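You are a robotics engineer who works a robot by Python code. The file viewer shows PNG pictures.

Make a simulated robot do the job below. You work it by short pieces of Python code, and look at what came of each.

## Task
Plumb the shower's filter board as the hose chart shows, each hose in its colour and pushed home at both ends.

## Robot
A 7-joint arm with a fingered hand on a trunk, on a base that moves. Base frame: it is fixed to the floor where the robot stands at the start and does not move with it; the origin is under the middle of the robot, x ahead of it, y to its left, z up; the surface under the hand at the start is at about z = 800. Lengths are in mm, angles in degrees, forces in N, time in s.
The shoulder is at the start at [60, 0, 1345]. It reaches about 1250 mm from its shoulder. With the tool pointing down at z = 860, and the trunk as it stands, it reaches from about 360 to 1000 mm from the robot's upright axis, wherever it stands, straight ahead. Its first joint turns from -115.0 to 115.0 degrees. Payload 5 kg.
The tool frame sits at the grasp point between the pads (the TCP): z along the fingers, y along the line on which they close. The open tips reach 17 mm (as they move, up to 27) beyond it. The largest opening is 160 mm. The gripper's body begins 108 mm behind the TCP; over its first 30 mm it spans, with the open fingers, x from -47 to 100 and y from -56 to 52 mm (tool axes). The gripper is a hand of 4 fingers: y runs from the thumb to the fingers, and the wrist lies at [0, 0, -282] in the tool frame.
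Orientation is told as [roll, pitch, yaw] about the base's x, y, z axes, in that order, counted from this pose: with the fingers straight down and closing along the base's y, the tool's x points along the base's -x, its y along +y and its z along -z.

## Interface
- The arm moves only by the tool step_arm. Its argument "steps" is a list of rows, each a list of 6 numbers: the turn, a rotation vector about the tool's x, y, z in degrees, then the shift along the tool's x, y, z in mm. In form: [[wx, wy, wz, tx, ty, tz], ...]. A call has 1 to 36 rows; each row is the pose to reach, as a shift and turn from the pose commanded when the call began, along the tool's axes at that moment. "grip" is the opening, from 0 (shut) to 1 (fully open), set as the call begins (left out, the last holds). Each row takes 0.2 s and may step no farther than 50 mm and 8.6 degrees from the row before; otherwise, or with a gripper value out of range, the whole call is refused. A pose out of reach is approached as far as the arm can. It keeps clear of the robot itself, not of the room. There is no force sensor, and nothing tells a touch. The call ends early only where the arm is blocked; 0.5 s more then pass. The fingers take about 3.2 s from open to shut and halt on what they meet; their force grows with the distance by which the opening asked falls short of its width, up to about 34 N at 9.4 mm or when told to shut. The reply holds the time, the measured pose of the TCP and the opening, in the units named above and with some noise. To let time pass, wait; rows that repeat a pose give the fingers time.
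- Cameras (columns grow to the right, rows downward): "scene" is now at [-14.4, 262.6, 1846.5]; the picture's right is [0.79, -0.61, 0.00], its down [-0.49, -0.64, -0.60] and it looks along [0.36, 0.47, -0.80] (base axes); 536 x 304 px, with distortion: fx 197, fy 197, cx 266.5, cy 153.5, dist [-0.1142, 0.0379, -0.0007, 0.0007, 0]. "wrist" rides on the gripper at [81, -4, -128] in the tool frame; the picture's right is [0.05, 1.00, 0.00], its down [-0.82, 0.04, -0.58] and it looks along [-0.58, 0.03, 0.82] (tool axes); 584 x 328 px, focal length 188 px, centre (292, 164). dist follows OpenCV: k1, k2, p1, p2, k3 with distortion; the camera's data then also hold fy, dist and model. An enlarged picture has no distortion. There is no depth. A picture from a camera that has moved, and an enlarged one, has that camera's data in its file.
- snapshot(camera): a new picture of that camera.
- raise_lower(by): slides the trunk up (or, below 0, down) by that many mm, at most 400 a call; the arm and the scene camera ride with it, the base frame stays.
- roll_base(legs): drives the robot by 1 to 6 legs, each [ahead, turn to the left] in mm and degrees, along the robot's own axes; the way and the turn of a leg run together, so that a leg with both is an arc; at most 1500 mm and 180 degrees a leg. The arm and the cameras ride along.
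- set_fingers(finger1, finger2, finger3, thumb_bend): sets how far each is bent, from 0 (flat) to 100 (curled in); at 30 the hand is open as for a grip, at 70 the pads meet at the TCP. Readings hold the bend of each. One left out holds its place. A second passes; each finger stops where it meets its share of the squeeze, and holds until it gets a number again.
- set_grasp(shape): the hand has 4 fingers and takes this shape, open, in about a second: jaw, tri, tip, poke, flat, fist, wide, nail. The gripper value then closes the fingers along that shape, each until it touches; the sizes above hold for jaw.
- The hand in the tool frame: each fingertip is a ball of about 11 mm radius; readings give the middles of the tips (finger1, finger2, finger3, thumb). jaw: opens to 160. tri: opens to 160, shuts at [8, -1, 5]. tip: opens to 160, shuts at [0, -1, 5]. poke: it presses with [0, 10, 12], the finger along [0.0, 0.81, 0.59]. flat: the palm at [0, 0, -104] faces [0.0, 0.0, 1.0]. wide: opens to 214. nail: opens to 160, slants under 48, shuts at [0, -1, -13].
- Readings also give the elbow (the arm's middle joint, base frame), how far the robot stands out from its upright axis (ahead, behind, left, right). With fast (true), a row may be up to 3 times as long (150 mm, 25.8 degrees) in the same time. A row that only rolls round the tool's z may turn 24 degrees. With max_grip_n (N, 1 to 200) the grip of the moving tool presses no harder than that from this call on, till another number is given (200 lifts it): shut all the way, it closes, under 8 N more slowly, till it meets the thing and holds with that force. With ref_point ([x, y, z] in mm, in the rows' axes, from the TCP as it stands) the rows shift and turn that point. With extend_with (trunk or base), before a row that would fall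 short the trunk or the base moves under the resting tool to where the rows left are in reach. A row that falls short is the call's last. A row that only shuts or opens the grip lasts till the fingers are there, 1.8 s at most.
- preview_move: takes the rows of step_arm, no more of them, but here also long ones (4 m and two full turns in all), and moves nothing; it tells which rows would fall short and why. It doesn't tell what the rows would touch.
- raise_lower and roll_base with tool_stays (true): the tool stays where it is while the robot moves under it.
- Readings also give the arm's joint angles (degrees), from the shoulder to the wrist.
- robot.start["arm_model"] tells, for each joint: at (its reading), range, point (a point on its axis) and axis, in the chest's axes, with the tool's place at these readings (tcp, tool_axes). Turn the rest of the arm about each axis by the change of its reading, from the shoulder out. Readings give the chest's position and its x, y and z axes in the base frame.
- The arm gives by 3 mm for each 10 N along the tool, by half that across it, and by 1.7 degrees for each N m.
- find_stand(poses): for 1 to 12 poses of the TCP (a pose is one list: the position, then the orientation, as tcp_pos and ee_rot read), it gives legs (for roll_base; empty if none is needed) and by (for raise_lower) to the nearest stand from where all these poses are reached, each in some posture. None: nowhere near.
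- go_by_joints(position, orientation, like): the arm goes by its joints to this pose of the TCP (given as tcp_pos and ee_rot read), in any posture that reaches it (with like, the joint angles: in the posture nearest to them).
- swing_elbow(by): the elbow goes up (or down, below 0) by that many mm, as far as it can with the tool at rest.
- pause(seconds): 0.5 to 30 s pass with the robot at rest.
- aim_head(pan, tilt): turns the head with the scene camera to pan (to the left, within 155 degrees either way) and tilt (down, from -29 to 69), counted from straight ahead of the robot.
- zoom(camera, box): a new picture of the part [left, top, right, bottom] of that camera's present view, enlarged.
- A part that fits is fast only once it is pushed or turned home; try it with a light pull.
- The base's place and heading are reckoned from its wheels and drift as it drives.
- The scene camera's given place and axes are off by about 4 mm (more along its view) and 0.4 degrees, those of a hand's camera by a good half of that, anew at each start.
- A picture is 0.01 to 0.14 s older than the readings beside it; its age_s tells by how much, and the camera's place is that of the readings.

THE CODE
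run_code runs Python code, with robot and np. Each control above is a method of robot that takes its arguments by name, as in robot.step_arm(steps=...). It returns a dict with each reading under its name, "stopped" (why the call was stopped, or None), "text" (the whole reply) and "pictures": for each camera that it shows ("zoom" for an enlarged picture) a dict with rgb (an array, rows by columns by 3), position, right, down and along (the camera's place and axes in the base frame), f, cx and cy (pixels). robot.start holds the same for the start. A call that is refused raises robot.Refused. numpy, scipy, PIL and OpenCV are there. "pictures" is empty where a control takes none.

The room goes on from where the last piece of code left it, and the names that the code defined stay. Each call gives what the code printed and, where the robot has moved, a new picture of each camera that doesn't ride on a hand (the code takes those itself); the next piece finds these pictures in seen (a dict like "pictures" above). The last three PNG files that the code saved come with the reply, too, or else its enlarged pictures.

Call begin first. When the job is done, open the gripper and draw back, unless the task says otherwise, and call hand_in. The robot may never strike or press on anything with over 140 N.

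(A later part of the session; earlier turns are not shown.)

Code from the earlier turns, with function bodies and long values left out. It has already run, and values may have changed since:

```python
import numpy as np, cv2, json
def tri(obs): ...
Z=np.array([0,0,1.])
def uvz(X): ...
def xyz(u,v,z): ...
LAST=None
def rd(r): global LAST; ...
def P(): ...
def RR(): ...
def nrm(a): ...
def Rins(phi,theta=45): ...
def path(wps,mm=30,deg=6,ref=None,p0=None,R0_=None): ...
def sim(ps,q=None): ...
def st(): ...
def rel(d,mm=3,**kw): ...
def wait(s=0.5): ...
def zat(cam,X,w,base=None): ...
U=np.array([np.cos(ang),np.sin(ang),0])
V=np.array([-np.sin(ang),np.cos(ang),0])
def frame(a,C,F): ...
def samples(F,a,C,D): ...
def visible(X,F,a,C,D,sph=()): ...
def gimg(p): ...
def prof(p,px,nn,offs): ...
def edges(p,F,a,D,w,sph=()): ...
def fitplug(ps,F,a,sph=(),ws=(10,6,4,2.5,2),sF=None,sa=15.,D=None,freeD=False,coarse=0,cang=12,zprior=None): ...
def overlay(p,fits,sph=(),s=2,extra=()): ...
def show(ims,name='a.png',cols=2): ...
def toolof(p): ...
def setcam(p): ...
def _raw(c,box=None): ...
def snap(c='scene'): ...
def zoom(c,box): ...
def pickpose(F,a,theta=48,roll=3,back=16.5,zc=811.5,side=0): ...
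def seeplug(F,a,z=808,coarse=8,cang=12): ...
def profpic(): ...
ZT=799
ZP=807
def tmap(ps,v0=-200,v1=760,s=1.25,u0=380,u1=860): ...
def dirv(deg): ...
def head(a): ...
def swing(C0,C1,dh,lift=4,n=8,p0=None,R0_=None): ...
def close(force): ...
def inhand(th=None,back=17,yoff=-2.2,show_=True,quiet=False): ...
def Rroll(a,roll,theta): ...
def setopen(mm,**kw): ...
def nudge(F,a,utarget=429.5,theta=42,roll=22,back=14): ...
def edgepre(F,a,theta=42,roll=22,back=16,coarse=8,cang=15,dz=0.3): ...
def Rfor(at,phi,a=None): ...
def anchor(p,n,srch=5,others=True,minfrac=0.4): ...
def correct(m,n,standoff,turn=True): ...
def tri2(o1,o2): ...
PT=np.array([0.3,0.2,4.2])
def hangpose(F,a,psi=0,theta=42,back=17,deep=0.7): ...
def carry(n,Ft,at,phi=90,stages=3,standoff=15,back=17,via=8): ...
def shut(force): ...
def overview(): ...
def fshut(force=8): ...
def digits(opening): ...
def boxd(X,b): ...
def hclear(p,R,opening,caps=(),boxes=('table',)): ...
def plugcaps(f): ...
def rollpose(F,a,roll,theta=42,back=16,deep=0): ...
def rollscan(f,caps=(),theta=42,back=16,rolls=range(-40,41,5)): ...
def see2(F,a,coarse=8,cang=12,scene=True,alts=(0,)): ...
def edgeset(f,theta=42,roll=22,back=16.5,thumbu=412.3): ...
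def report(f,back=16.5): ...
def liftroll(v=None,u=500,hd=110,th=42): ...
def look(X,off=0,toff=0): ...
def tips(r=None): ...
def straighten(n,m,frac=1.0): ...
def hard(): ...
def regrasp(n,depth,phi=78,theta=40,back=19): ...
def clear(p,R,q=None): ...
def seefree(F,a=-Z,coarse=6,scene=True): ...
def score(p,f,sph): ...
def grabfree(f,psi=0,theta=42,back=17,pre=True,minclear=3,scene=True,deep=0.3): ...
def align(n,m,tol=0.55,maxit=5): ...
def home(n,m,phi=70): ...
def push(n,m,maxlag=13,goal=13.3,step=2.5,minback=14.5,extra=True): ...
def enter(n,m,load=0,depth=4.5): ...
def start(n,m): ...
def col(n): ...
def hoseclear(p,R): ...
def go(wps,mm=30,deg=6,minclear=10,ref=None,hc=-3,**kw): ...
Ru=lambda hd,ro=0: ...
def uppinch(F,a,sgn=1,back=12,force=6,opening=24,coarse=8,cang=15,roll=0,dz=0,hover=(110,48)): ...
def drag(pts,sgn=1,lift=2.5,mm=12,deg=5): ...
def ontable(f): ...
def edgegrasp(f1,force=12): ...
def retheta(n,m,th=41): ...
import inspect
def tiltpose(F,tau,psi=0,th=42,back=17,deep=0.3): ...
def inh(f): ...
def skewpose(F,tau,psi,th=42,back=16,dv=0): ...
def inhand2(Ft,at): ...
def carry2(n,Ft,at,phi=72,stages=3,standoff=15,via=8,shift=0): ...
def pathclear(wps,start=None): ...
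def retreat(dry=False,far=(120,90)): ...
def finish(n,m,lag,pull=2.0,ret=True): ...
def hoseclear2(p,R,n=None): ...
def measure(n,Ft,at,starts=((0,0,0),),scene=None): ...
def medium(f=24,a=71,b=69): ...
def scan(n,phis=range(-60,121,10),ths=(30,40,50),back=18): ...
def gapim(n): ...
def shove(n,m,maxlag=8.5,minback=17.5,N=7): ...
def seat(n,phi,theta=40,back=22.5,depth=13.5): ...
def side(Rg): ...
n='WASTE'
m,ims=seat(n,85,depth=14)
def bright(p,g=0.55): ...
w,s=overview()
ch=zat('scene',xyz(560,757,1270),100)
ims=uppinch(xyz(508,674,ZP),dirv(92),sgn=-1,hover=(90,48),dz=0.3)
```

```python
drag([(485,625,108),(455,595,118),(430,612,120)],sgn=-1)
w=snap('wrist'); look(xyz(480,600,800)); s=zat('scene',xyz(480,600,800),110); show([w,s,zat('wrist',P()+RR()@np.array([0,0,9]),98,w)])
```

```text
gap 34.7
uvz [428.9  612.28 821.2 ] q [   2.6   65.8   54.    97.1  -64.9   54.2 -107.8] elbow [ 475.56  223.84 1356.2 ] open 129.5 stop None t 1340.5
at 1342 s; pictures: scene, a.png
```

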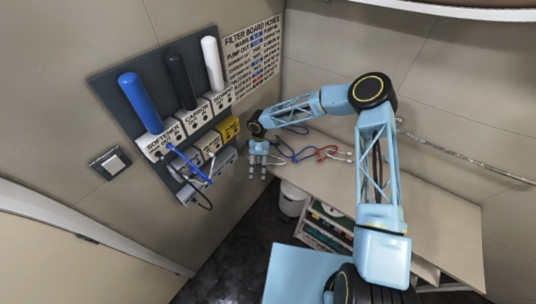

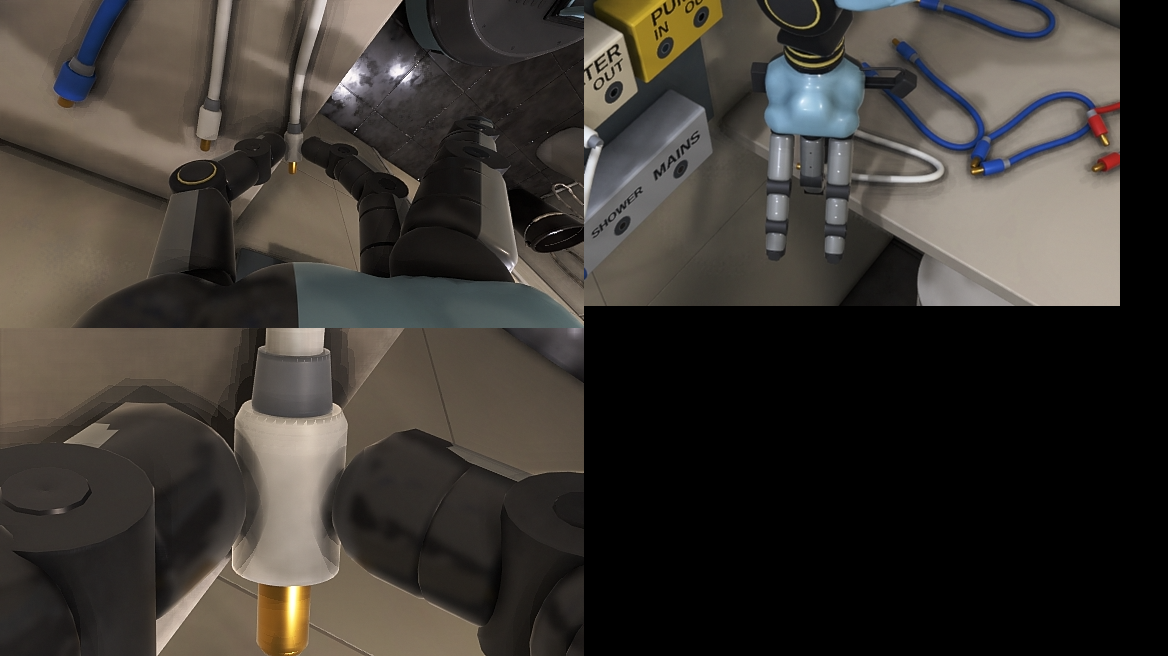

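```python
p=zat('wrist',P()+RR()@np.array([0,0,9]),110,w); sph=tips()
a=dirv(120); f=fitplug([p],P()+RR()@np.array([0,-1.5,11])+11*a,a,sph,coarse=4,cang=6); print(uvz(f['F']),head(f['a']),score(p,f,sph),uvz(f['a']))
show([overlay(p,[f],sph,s=1)])
```

```text
[422.64 623.02 814.67] 120.78377489582442 0.8695652173913043 [-0.5   0.84  0.22]
at 1342 s; pictures: a.png
```

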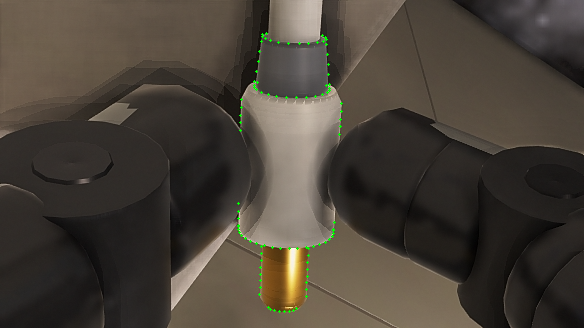

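```python
def release_hover(F,a,du):
    rel(U*du-Z*2.5,mm=2); F=F+U*du; F[2]=ZP; a=nrm(a*[1,1,0])
    setopen(24,max_grip_n=8); rel(Z*30,mm=8)
    pg,Rg,s_=rollpose(F,a,22)
    go([(P()+Z*60,RR()),(pg+s_*70+Z*20,Rg),(pg+s_*45,Rg)],mm=25,deg=8,minclear=3); st()
    f1,ims=see2(F,a); return f1,ims
f1,ims=release_hover(f['F'].copy(),f['a'],3); show(list(ims)+[snap('wrist')])
```

```text
uvz [419.31 596.98 849.5 ] q [ 28.5  71.7  55.8 118.8   2.3  -4.7 -25.9] elbow [ 536.57   18.22 1307.5 ] open 23.9 stop None t 1353.4
plug [428.97 623.66 811.57] head 117.1 pitch 10.6 179 180
at 1354 s; pictures: scene, a.png
```

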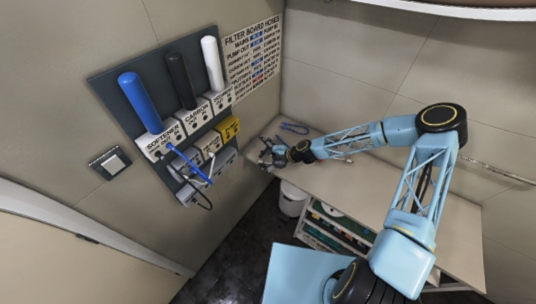

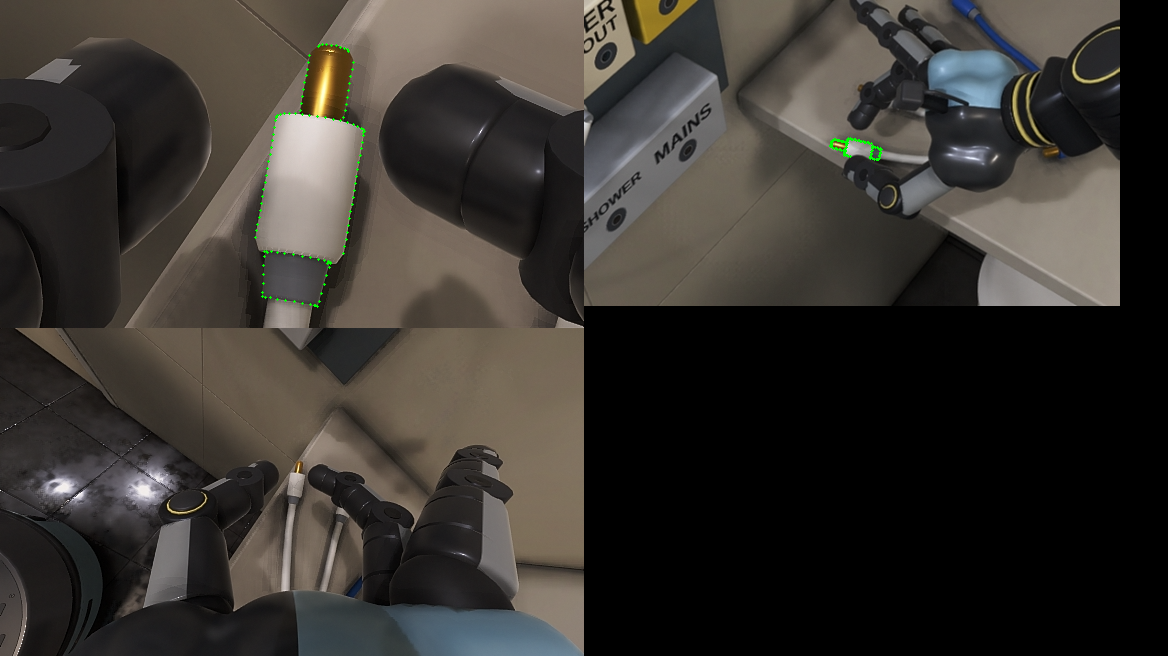

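```python
Ft,at,off,ims=edgegrasp(f1); print(off); show(ims+[snap('wrist')])
```

```text
shift 10.29486011596032
plug [423.17 619.24 811.68] head 124.6 pitch 10.4 139 146
theta 54.2 yaw -2.7 back 15.0 off [-2.63  3.56  3.93] hand clear (np.float64(0.15828183295107), 12)
adjust [-3.86  0.07  3.05]
gap 37.2 [[30.1, 122.7, -12.3], [-0.1, 22.2, 5.9], [-30.1, 124.0, -15.0], [1.0, -15.0, 4.1]]
inhand F [12.94  2.87 11.2 ] theta 55.4 yaw -2.0 back 14.3 off [ 0.89  3.17 -1.1 ] 71 69 t 1364.7
[[0.3, 20.9, 7.1], [1.0, -15.0, 4.1]]
1.417947161475166
at 1365 s; pictures: scene, a.png
```

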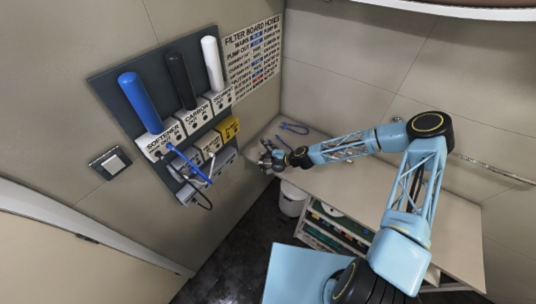

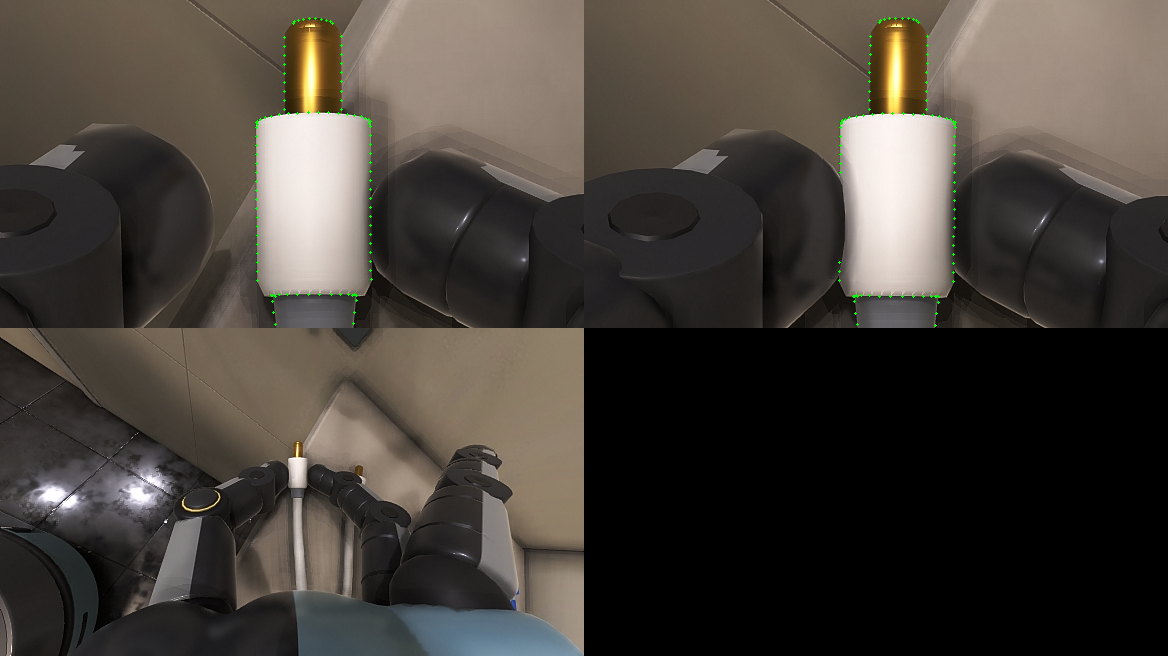

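```python
liftroll(v=570,u=480); wait(0.5); st()
Ft,at,im,sc=inhand2(Ft,at); s=zat('scene',xyz(480,540,980),150); show([im,s,snap('wrist')])
```

```text
uvz [ 480.66  570.51 1081.6 ] q [16.7 66.5 41.6 79.4 39.3 88.8 51.6] elbow [ 518.32  114.63 1345.6 ] open 115.9 stop None t 1370.0
  rel: theta 51.1 yaw -8.6 back 10.8 off [ 1.67  1.87 -1.62]
   sc 0.23
at 1371 s; pictures: scene, a.png
```

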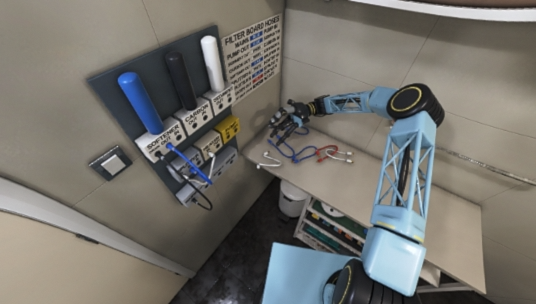

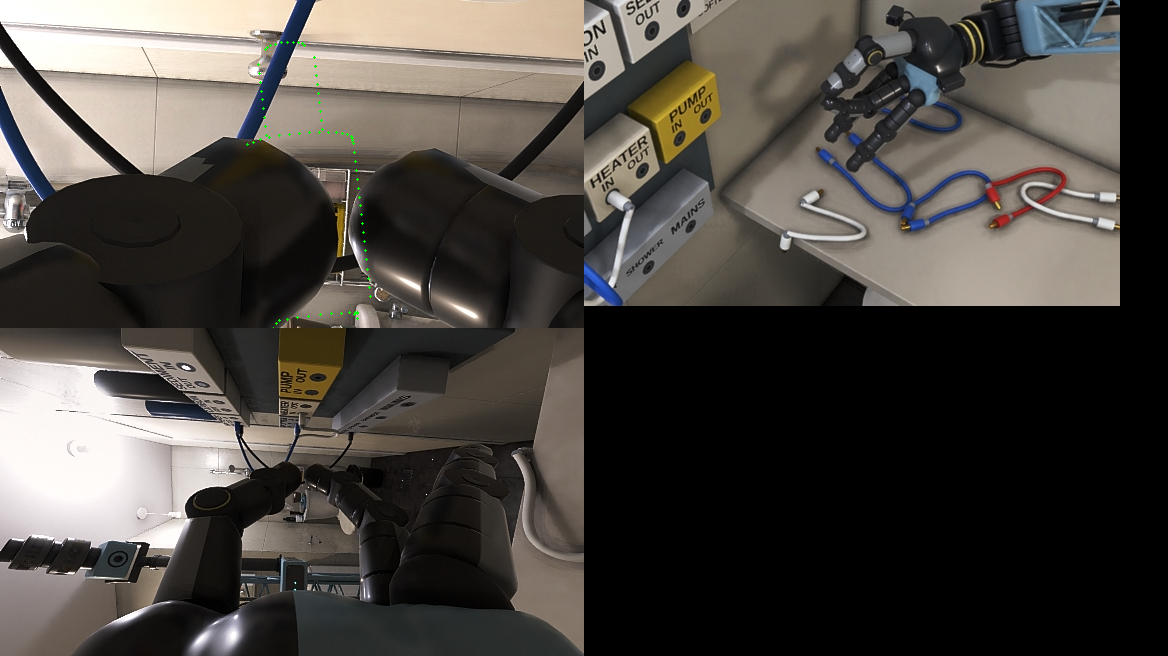

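```python
setopen(24,max_grip_n=8)
go([(xyz(470,560,1000),Rroll(dirv(110),-20,70)),(xyz(455,560,930),Rroll(-dirv(100),0,90))],mm=30,deg=8) if False else None
look(xyz(450,580,800)); s=zat('scene',xyz(450,580,800),60); w=snap('wrist')
show([s,tmap(s,v0=420,v1=740,s=2,u0=380,u1=620)])
```

```text
at 1374 s; pictures: scene, a.png
```

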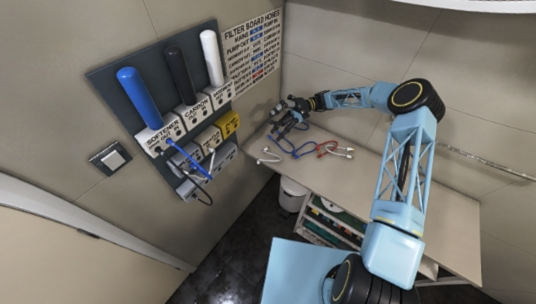

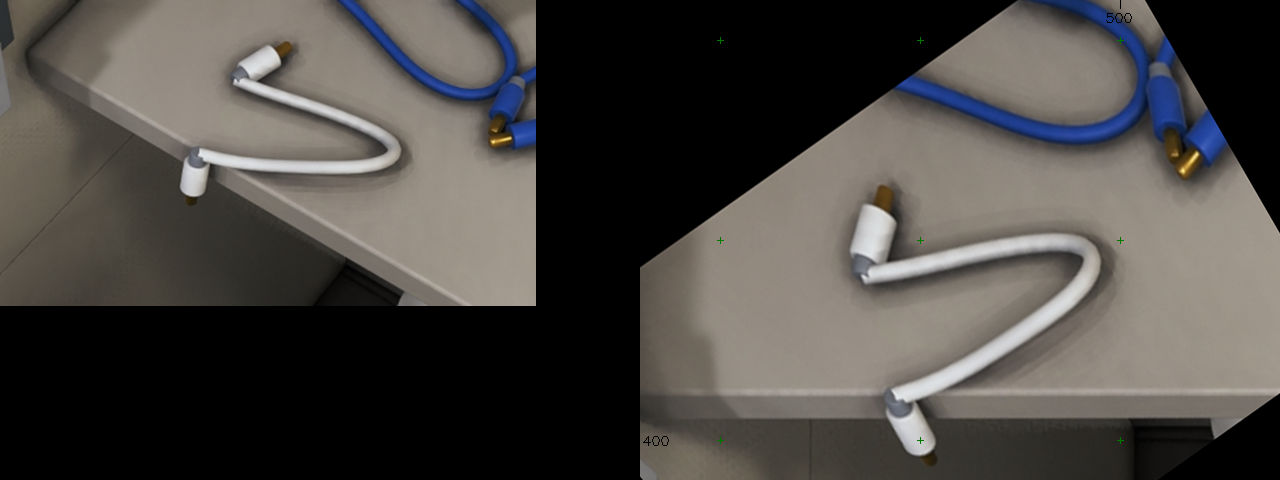

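```python
a=dirv(122); Rg=Rroll(-a,0,90); c=xyz(445,574,ZT+4)
go([(xyz(480,560,1040),Rroll(dirv(110),-45,55)),(xyz(470,560,980),Rroll(dirv(110),0,80))],mm=30,deg=8); st()
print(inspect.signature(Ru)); 
r=sim(path([(xyz(460,565,950),Rroll(dirv(205),0,90)),(c+Z*90,Rg)],30,8,None)); print(r)
r=sim(path([(xyz(460,565,950),Rroll(dirv(25),0,90)),(c+Z*90,Rg)],30,8,None)); print(r)
Rg2=Rroll(a,0,90); print(sim(path([(c+Z*50,Rg2)],30,8,None)))
```

```text
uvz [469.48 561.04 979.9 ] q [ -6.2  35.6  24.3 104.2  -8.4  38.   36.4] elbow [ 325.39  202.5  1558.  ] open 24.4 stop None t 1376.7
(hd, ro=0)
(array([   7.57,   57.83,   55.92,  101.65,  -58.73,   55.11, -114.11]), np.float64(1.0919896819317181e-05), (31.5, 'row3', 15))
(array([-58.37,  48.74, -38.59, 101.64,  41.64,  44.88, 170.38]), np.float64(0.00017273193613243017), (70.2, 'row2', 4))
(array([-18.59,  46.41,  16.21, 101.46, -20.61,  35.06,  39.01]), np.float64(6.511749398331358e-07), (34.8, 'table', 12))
at 1377 s; pictures: scene
```

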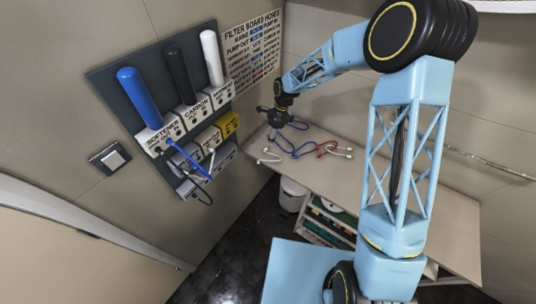

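```python
Rg=Rroll(a,0,90); setopen(20,max_grip_n=8)
go([(c+Z*55,Rg)],mm=25,deg=7,minclear=5); w=snap('wrist')
show([w,tmap(w,v0=480,v1=680,s=2.5,u0=390,u1=560)])
```

```text
at 1380 s; pictures: scene, a.png
```

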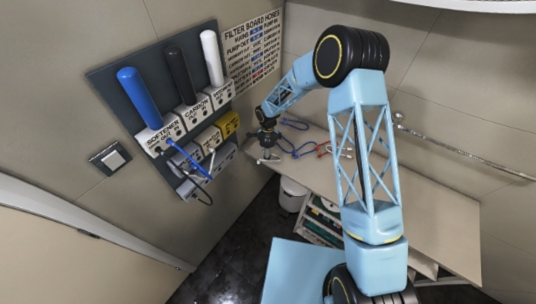

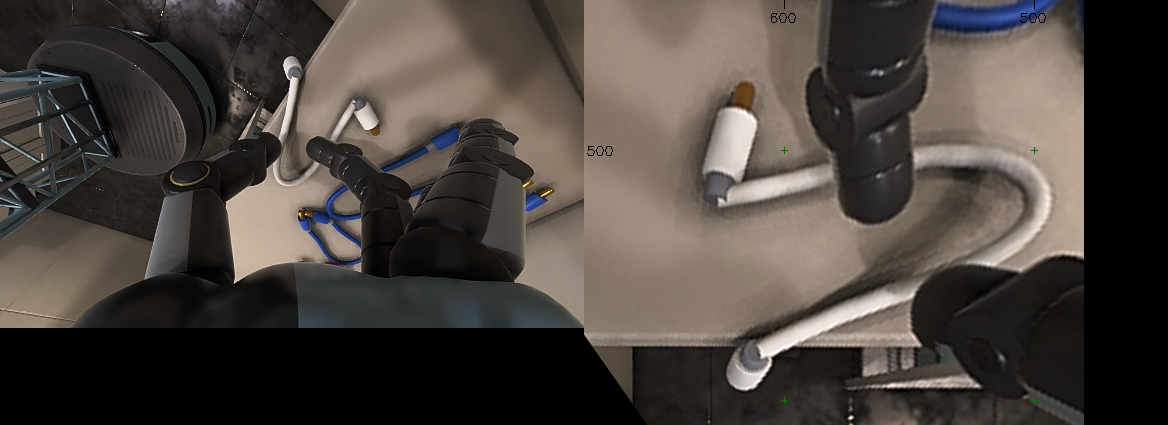

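```python
a=dirv(118); Rg=Rroll(a,0,90); c=xyz(440.5,572,ZT+18.3)
go([(c+Z*15,Rg),(c,Rg)],mm=5,minclear=-15); w0=snap('wrist')
g=fshut(6); w1=snap('wrist')
show([zat('wrist',P()+RR()@np.array([5,0,12]),130,w0),zat('wrist',P()+RR()@np.array([5,0,12]),130,w1)])
```

```text
gap 39.6 [[29.8, 124.2, -15.4], [0.3, 21.4, 6.1], [-30.1, 124.6, -14.6], [0.1, -18.2, 4.0]]
at 1385 s; pictures: scene, a.png
```

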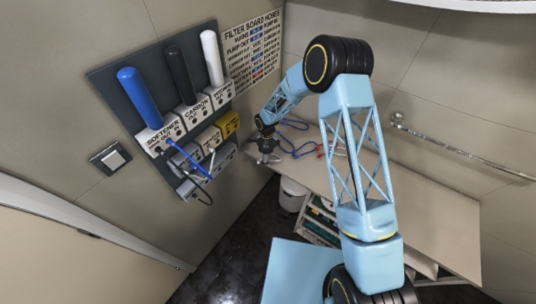

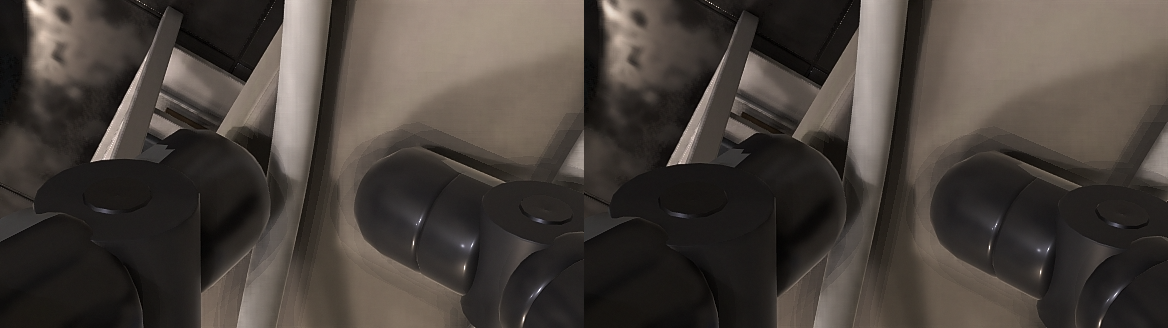

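```python
rel(Z*1.5-RR()[:,1]*2,mm=1.5); g=fshut(6); w1=snap('wrist'); st()
show([zat('wrist',P()+RR()@np.array([5,0,12]),130,w1),w1])
```

```text
gap 25.9 [[29.8, 124.2, -15.4], [-0.3, 10.2, 3.8], [-30.1, 124.6, -14.6], [-0.1, -15.7, 4.1]]
uvz [439.1  573.33 818.01] q [-20.4  49.1  14.2 101.5 -20.4  32.   43.3] elbow [ 338.53  313.87 1467.9 ] open 130.6 stop None t 1388.4
at 1388 s; pictures: scene, a.png
```

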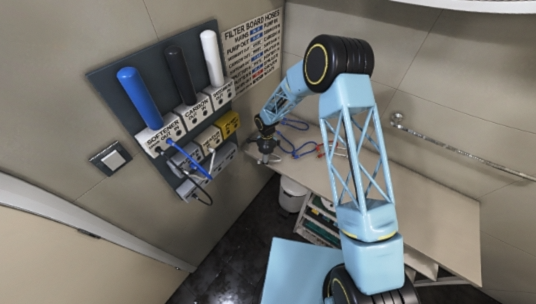

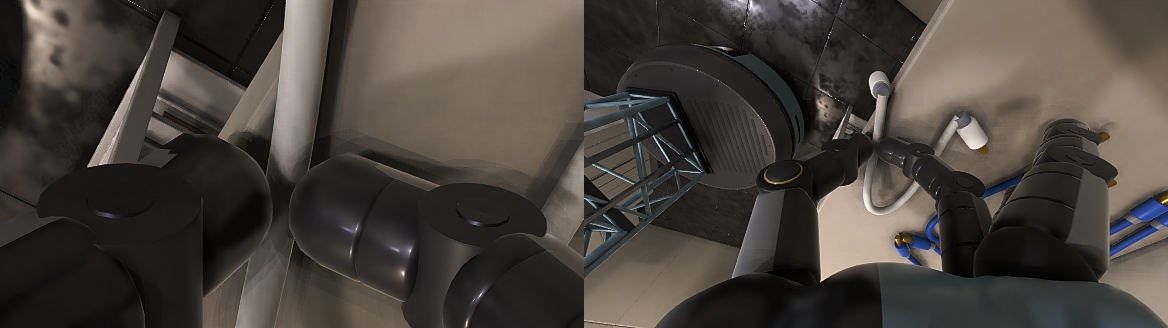

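```python
ims=[]
for k in range(3):
    rel(dirv(-50)*16,mm=3); w1=snap('wrist'); ims.append(w1)
T=np.array(LAST['fingertips']); print(T[1,1]-T[3,1]); show(ims+[zat('scene',xyz(470,560,800),70)])
```

```text
49.0
at 1396 s; pictures: scene, a.png
```

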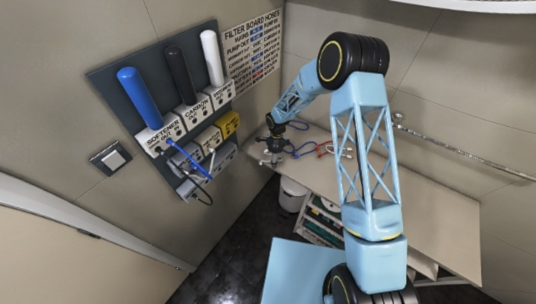

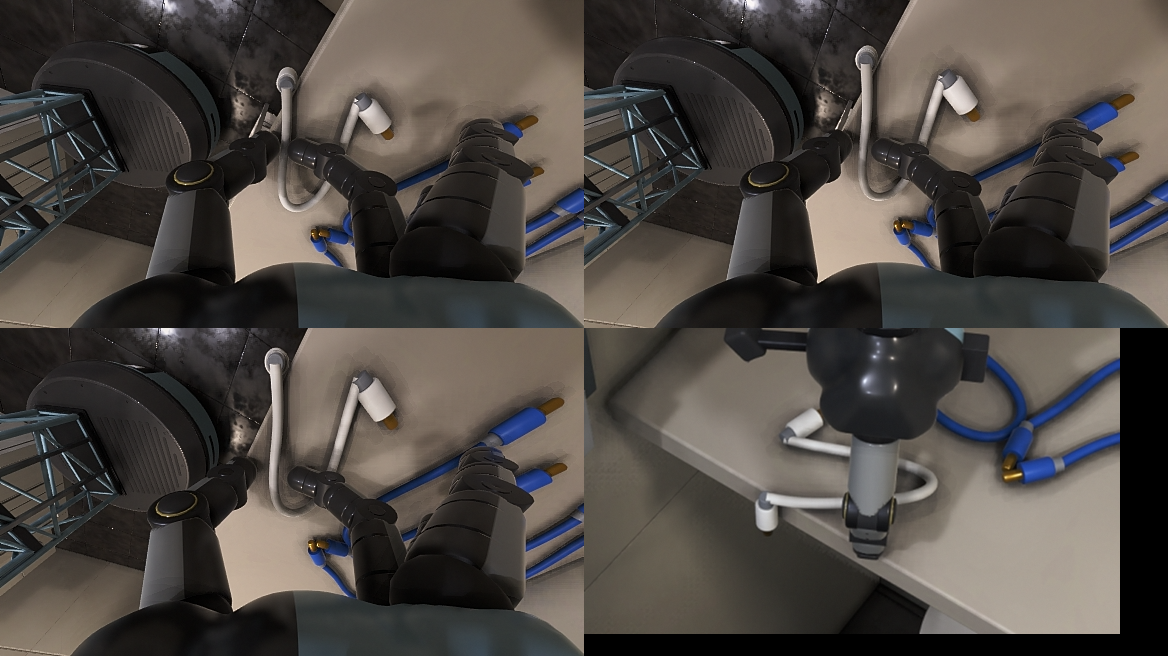

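```python
rel(Z*2,mm=1); setopen(30,max_grip_n=8); rel(Z*50,mm=10); rel(-V*25,mm=10)
w=snap('wrist'); pw=zat('wrist',xyz(470,530,810),150,w); 
rel(U*0,mm=1) if False else None
ps=zat('scene',xyz(470,540,805),60); show([pw,ps,w])
```

```text
(obs)
at 1405 s; pictures: scene, a.png
```

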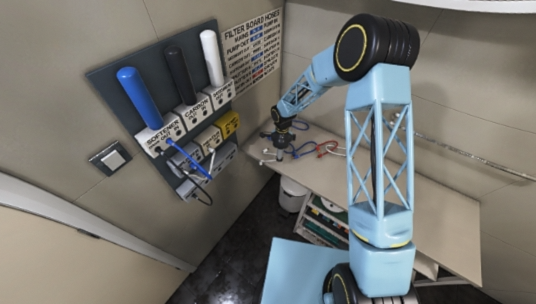

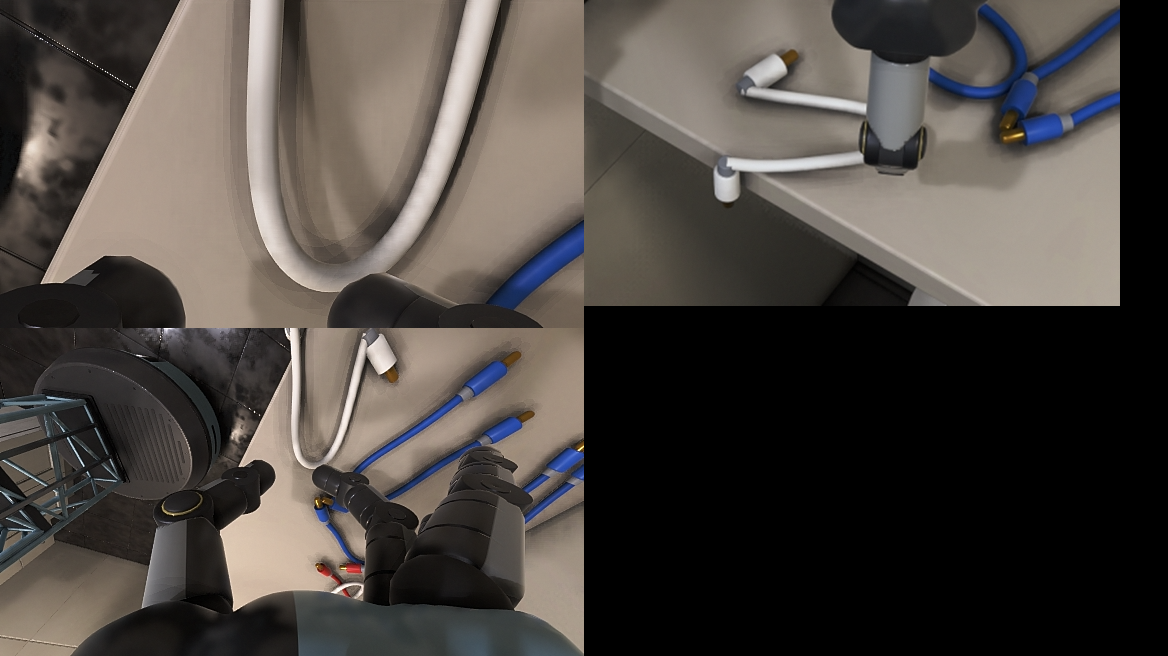

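```python
pw1=pw
rel(RR()[:,1]*45,mm=10); w2=snap('wrist'); pw2=zat('wrist',xyz(470,530,810),150,w2); show([pw1,pw2])
for y_ in (40,100,160,200):
    for p in (pw1,pw2):
        g=p['rgb'][y_].astype(float); print(y_,end=' ')
        b=g[:,2]/np.maximum(g[:,0],1); idx=np.where((b>0.88)&(g[:,0]>110))[0]
        segs=np.split(idx,np.where(np.diff(idx)>3)[0]+1); print([(s[0],s[-1]) for s in segs if len(s)>8])
```

```text
40 [(np.int64(249), np.int64(274)), (np.int64(457), np.int64(483))]
40 [(np.int64(229), np.int64(252)), (np.int64(445), np.int64(467))]
100 [(np.int64(247), np.int64(272)), (np.int64(443), np.int64(467))]
100 [(np.int64(231), np.int64(253)), (np.int64(439), np.int64(459))]
160 [(np.int64(248), np.int64(271)), (np.int64(424), np.int64(449))]
160 [(np.int64(236), np.int64(258)), (np.int64(430), np.int64(452))]
200 [(np.int64(252), np.int64(277)), (np.int64(407), np.int64(433))]
200 [(np.int64(244), np.int64(265)), (np.int64(418), np.int64(440))]
at 1407 s; pictures: scene, a.png
```

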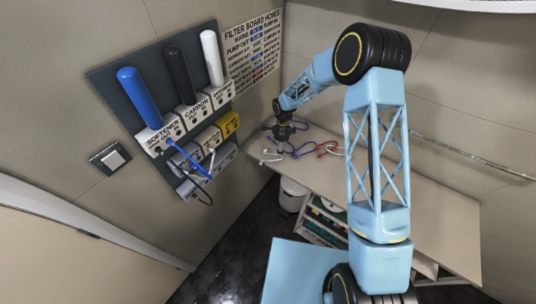

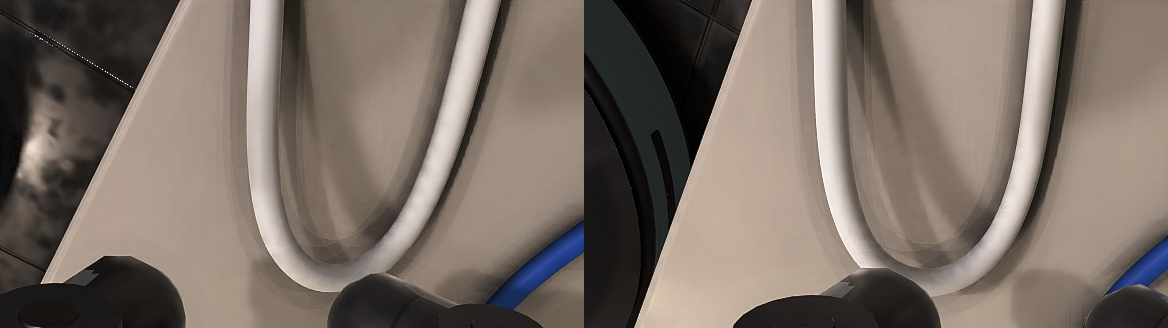

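```python
def tripoly(p1,L1,p2,L2):
    L2=np.array(L2,float); D=np.vstack([np.linspace(a_,b_,30) for a_,b_ in zip(L2[:-1],L2[1:])]); out=[]
    for u_,v_ in L1:
        r=[tri([(p1,u_,v_),(p2,*q)]) for q in D]; k=int(np.argmin([x[1][0] for x in r])); out.append(r[k][0]); print(uvz(r[k][0]),np.round(r[k][1],2))
    return out
L=tripoly(pw1,[(265,40),(263,100),(263,160),(267,205),(280,250)],pw2,[(243,0),(244,40),(246,100),(251,160),(259,200),(277,245),(305,272)])
L_=tripoly(pw1,[(473,40),(458,100),(439,160),(422,200),(395,248)],pw2,[(464,0),(460,40),(453,100),(444,160),(432,200),(415,240),(385,270)])
```

```text
[447.4  552.61 813.45] [0.01 0.01]
[453.56 541.61 817.82] [0.02 0.02]
[460.68 529.97 821.44] [0.09 0.09]
[467.5  520.89 822.21] [0.06 0.06]
[478.13 510.66 818.97] [0.03 0.03]
[491.71 578.23 807.76] [0.07 0.07]
[497.92 565.26 807.89] [0.1 0.1]
[504.61 550.45 805.56] [0.07 0.07]
[507.53 539.25 806.42] [0.02 0.02]
[507.46 525.51 812.31] [0.07 0.07]
at 1407 s; pictures: none, as the robot has not moved
```

```python
a=dirv(120); Rg=Rroll(a,0,90); c=xyz(456.3,537,819.2); setopen(18,max_grip_n=8)
go([(c+Z*35,Rg),(c-Rg@np.array([0,0,4.8]),Rg)],mm=8,minclear=-15); w0=snap('wrist')
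rd(robot.step_arm(steps=[[0]*6],max_grip_n=8)); rd(robot.set_fingers(finger2=75,thumb_bend=75)); wait(0.5); T=np.array(LAST['fingertips']); print(T[1,1]-T[3,1],T.tolist()); w1=snap('wrist')
show([zat('wrist',P()+RR()@np.array([5,0,8]),130,w0),zat('wrist',P()+RR()@np.array([5,0,8]),130,w1),w1])
```

```text
27.6 [[29.9, 125.3, -15.6], [-0.3, 16.7, 5.6], [-30.6, 125.5, -15.2], [-0.1, -10.9, 3.0]]
at 1414 s; pictures: scene, a.png
```

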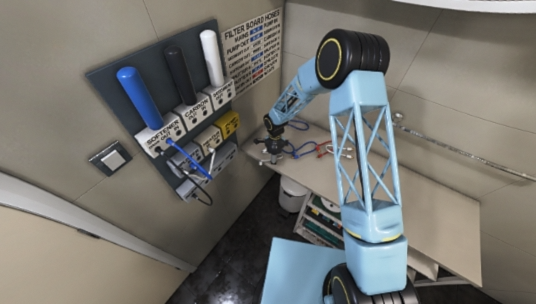

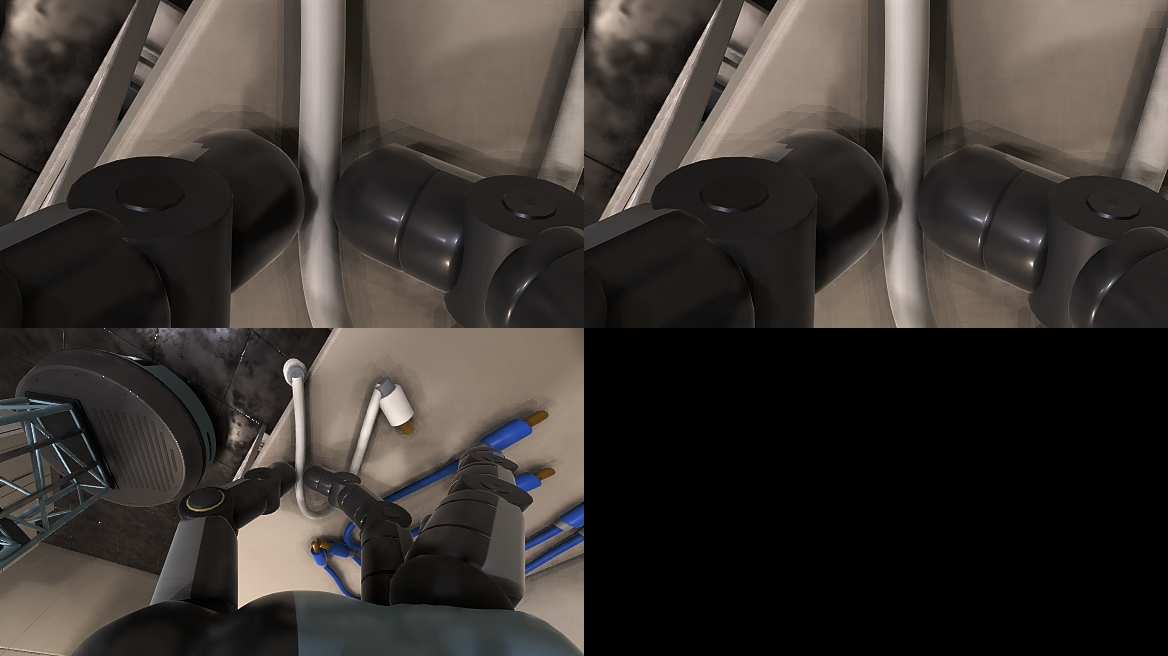

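```python
ims=[]
for k in range(3):
    rel(dirv(-50)*16+Z*(3 if k<2 else -3),mm=3); w1=snap('wrist'); ims.append(w1)
T=np.array(LAST['fingertips']); print(T[1,1]-T[3,1]); show(ims+[zat('scene',xyz(470,560,800),70)])
```

```text
28.1
at 1421 s; pictures: scene, a.png
```

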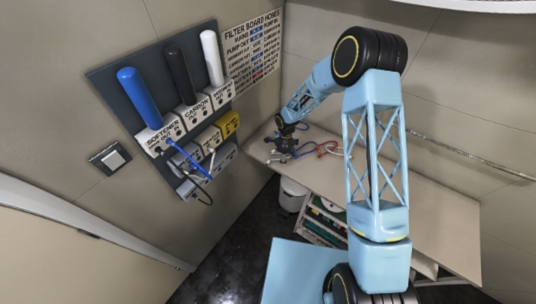

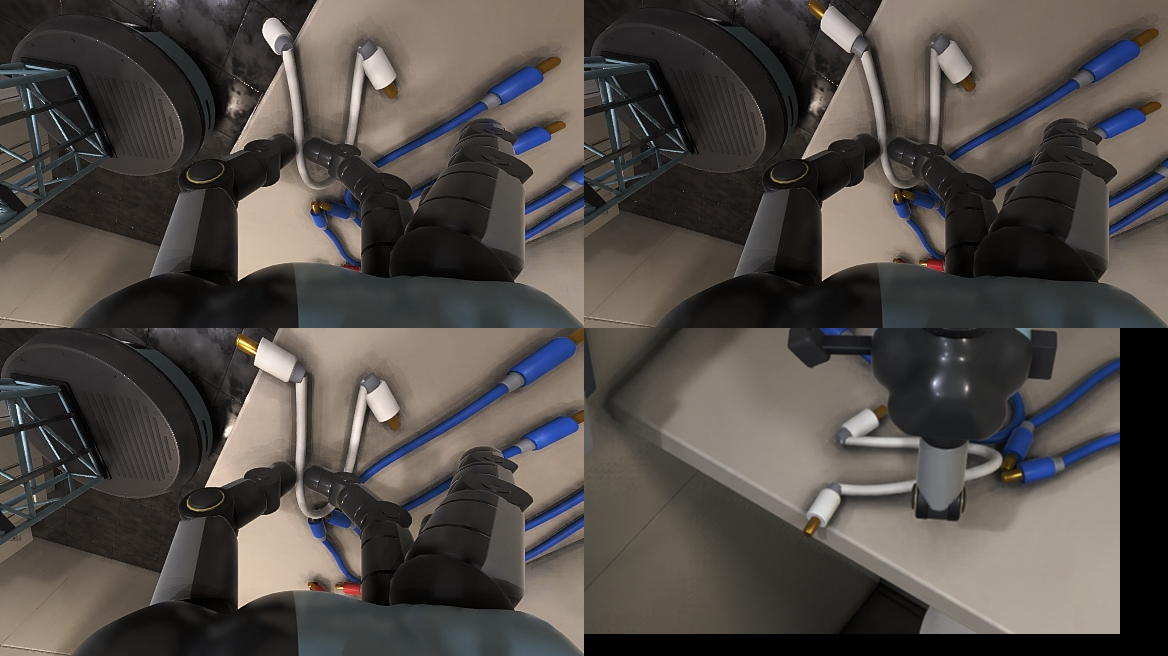

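```python
ims=[]
for k in range(2):
    rel(dirv(-105)*15+Z*(2 if k<1 else 0),mm=3); w1=snap('wrist'); ims.append(w1)
s=zat('scene',xyz(470,540,800),70)
T=np.array(LAST['fingertips']); print(T[1,1]-T[3,1]); show(ims+[s,tmap(w1,v0=440,v1=660,s=2,u0=400,u1=560)])
```

```text
28.1
at 1425 s; pictures: scene, a.png
```

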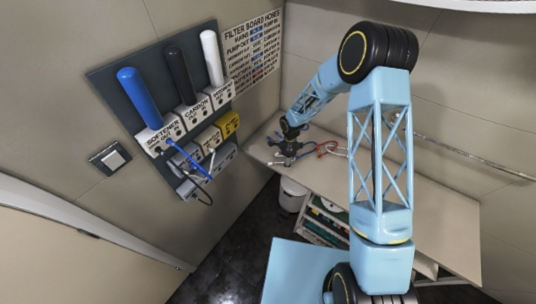

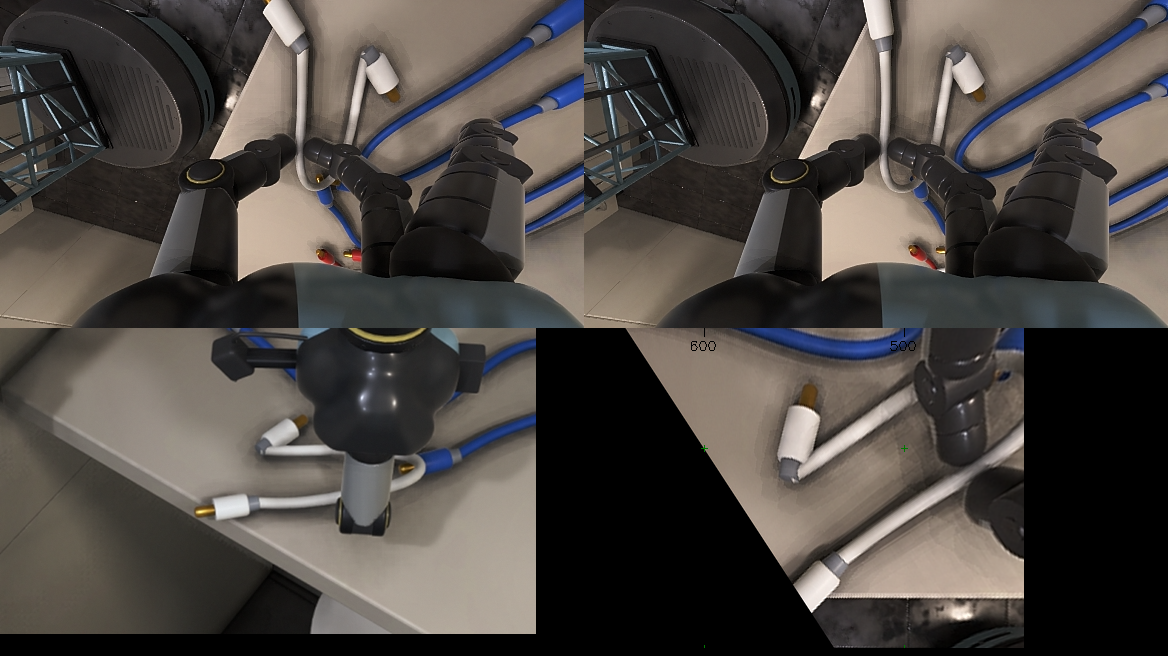

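```python
rel(U*3-Z*3,mm=2); setopen(24,max_grip_n=8); rel(Z*35,mm=8)
F=xyz(426,553,ZP); a=dirv(128)
pg,Rg,s_=rollpose(F,a,22)
go([(P()+Z*20,RR()),(pg+s_*70+Z*20,Rg),(pg+s_*45,Rg)],mm=20,deg=7,minclear=3); st()
f1,ims=see2(F,a); show(list(ims)+[snap('wrist')])
```

```text
uvz [423.6  525.77 851.2 ] q [ 37.6  73.1  57.5 120.6 -24.7   6.2  -9. ] elbow [ 536.49  -54.11 1298.4 ] open 24.6 stop None t 1431.5
plug [419.86 549.8  807.69] head 137.7 pitch -1.2 128 134
at 1432 s; pictures: scene, a.png
```

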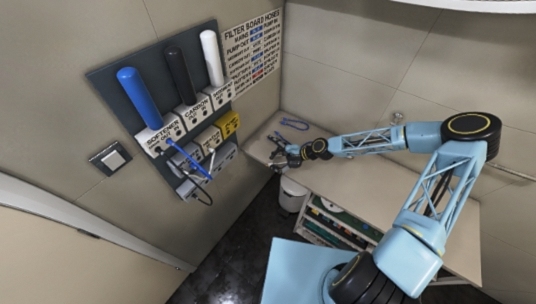

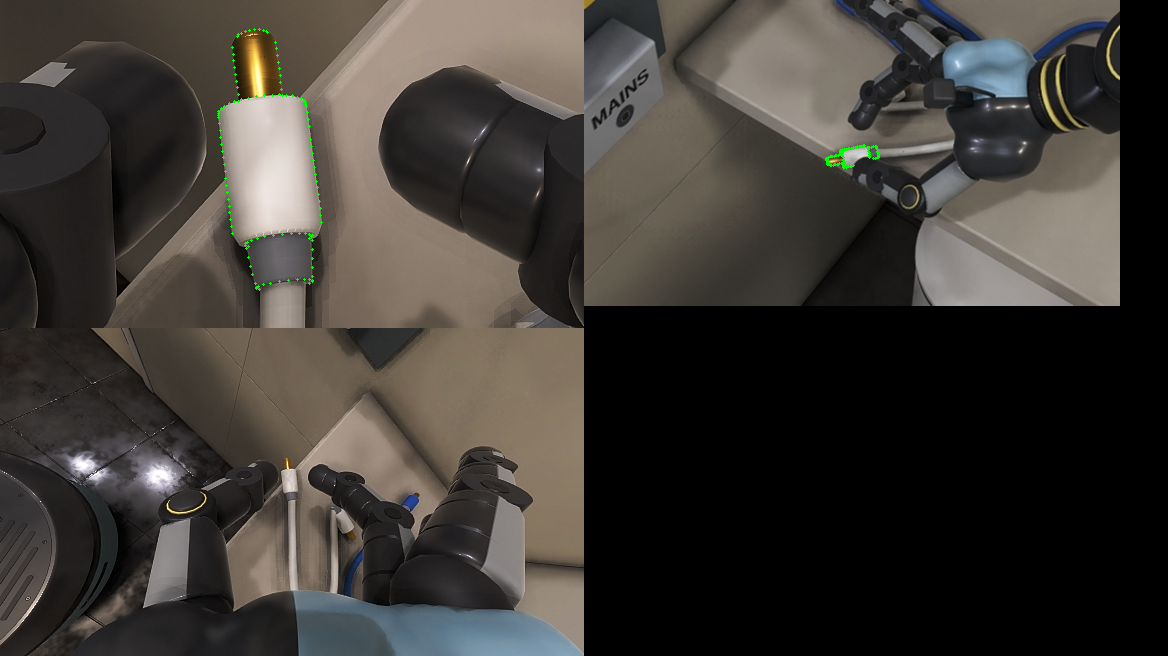

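```python
f1=ontable(f1); c=f1['F']-13*nrm(f1['a']*[1,1,0]); a=dirv(122); c[2]=ZP+0.3
pg,Rg,s_=rollpose(c+13*a,a,22,42,13); y0=np.cross(a,Z); print('thumb u',(pg+Rg@np.array([0,-19.5,4]))@U, hclear(pg,Rg,14))
setopen(27,max_grip_n=8); pg=pg-y0*1.8
go([(pg+s_*22,Rg)],minclear=-20); go([(pg,Rg)],mm=4,minclear=-20); st()
f2,ims=see2(f1['F'],f1['a'],coarse=6); report(f2); report(ontable(f2)); show(list(ims))
```

```text
thumb u 414.26649524995 (np.float64(-0.5607949082789183), 0, np.float64(99.0), 0)
uvz [426.21 536.76 809.1 ] q [ 34.1  74.7  52.7 120.6 -23.8  -3.   -7.8] elbow [ 543.94  -28.75 1279.8 ] open 26.4 stop None t 1435.0
plug [419.26 550.53 807.46] head 138.0 pitch -0.7 104 116
theta 47.5 yaw -14.6 back 11.7 off [0.51 3.17 0.67] hand clear (np.float64(-0.6070928135719442), 12)
theta 47.5 yaw -14.6 back 11.9 off [0.17 3.23 1.06] hand clear (np.float64(-0.6070928135719442), 12)
at 1435 s; pictures: scene, a.png
```

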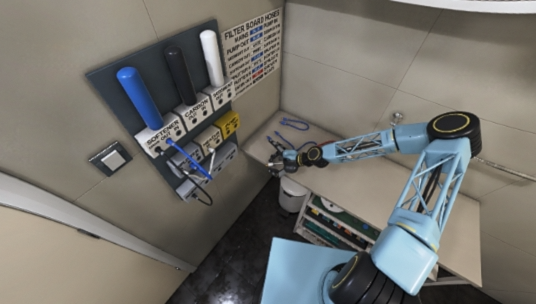

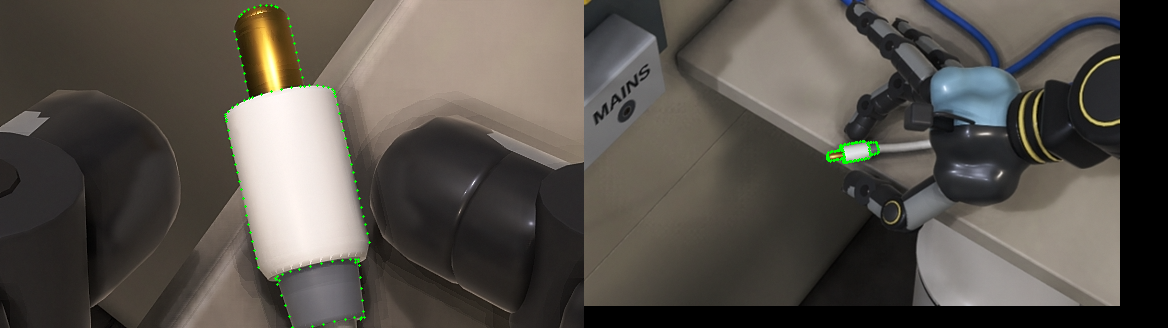

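```python
fshut(12); rel(Z*6,mm=3); 
t=np.radians(46); y_=np.radians(-6); at=np.array([np.sin(t)*np.cos(y_),np.sin(y_),np.cos(t)*np.cos(y_)]); Ft=PT+12*at+[0,1.5,0]
Ft,at,im0,sc=inhand2(Ft,at); print(LAST['fingertips'][1::2])
rel(Z*20+U*8,mm=5); Ft,at,im1,sc=inhand2(Ft,at); print(LAST['fingertips'][1::2]); show([im0,im1])
```

```text
gap 35.4 [[29.9, 125.3, -15.6], [0.4, 20.7, 6.3], [-30.6, 125.5, -15.2], [-0.1, -14.7, 4.5]]
  rel: theta 49.9 yaw -12.2 back 11.7 off [0.32 3.33 0.73]
   sc 0.91
[[0.4, 20.7, 6.3], [-0.1, -14.7, 4.5]]
  rel: theta 50.1 yaw -12.1 back 11.7 off [0.31 3.33 0.74]
   sc 0.93
[[0.4, 20.7, 6.3], [-0.1, -14.7, 4.5]]
at 1441 s; pictures: scene, a.png
```

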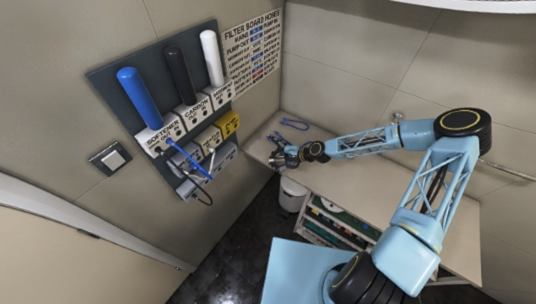

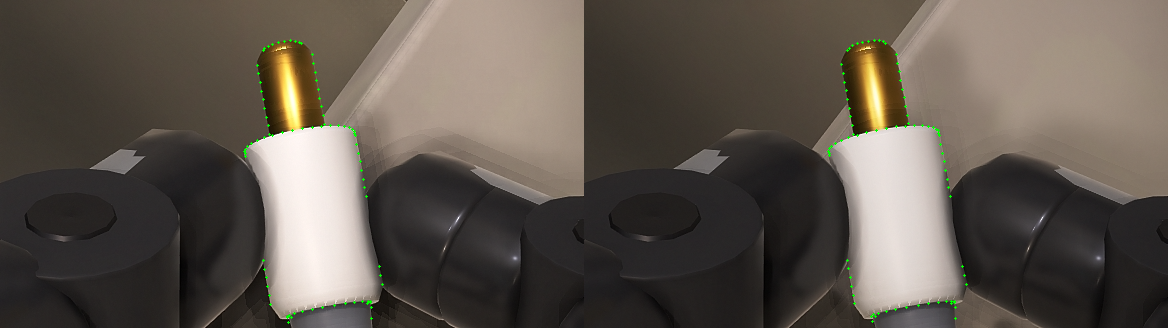

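```python
def liftroll2(Ft,at,v=None,u=490,hd=115,th=42):
    a=dirv(hd); v=P()@V if v is None else v; ims=[]
    for (uu,z,r) in ((460,870,12),(u-10,925,-20),(u,990,-60),(u,1080,-85)):
        go([(xyz(uu,v,z),Rroll(a,r,th))],mm=15,deg=5,minclear=-15); Ft,at,im,sc=inhand2(Ft,at); ims.append(im)
        d=(PT-Ft)@at; off=Ft+d*at-PT
        if sc<0.55 or np.hypot(off[0],off[2])>3.2: show(ims+[snap('wrist')]); raise Exception('slipping')
    return Ft,at,ims
Ft,at,ims=liftroll2(Ft,at,v=540); show([ims[0],ims[-1],zat('scene',xyz(480,520,980),150),snap('wrist')])
```

```text
rel: theta 51.4 yaw -12.0 back 11.7 off [0.18 3.37 0.93]
   sc 0.92
  rel: theta 54.7 yaw -10.1 back 11.2 off [0.44 3.42 0.44]
   sc 0.81
  rel: theta 55.8 yaw -10.4 back 11.2 off [0.69 3.47 0.12]
   sc 0.97
  rel: theta 55.0 yaw -10.7 back 11.2 off [0.46 3.46 0.48]
   sc 0.92
at 1453 s; pictures: scene, a.png
```

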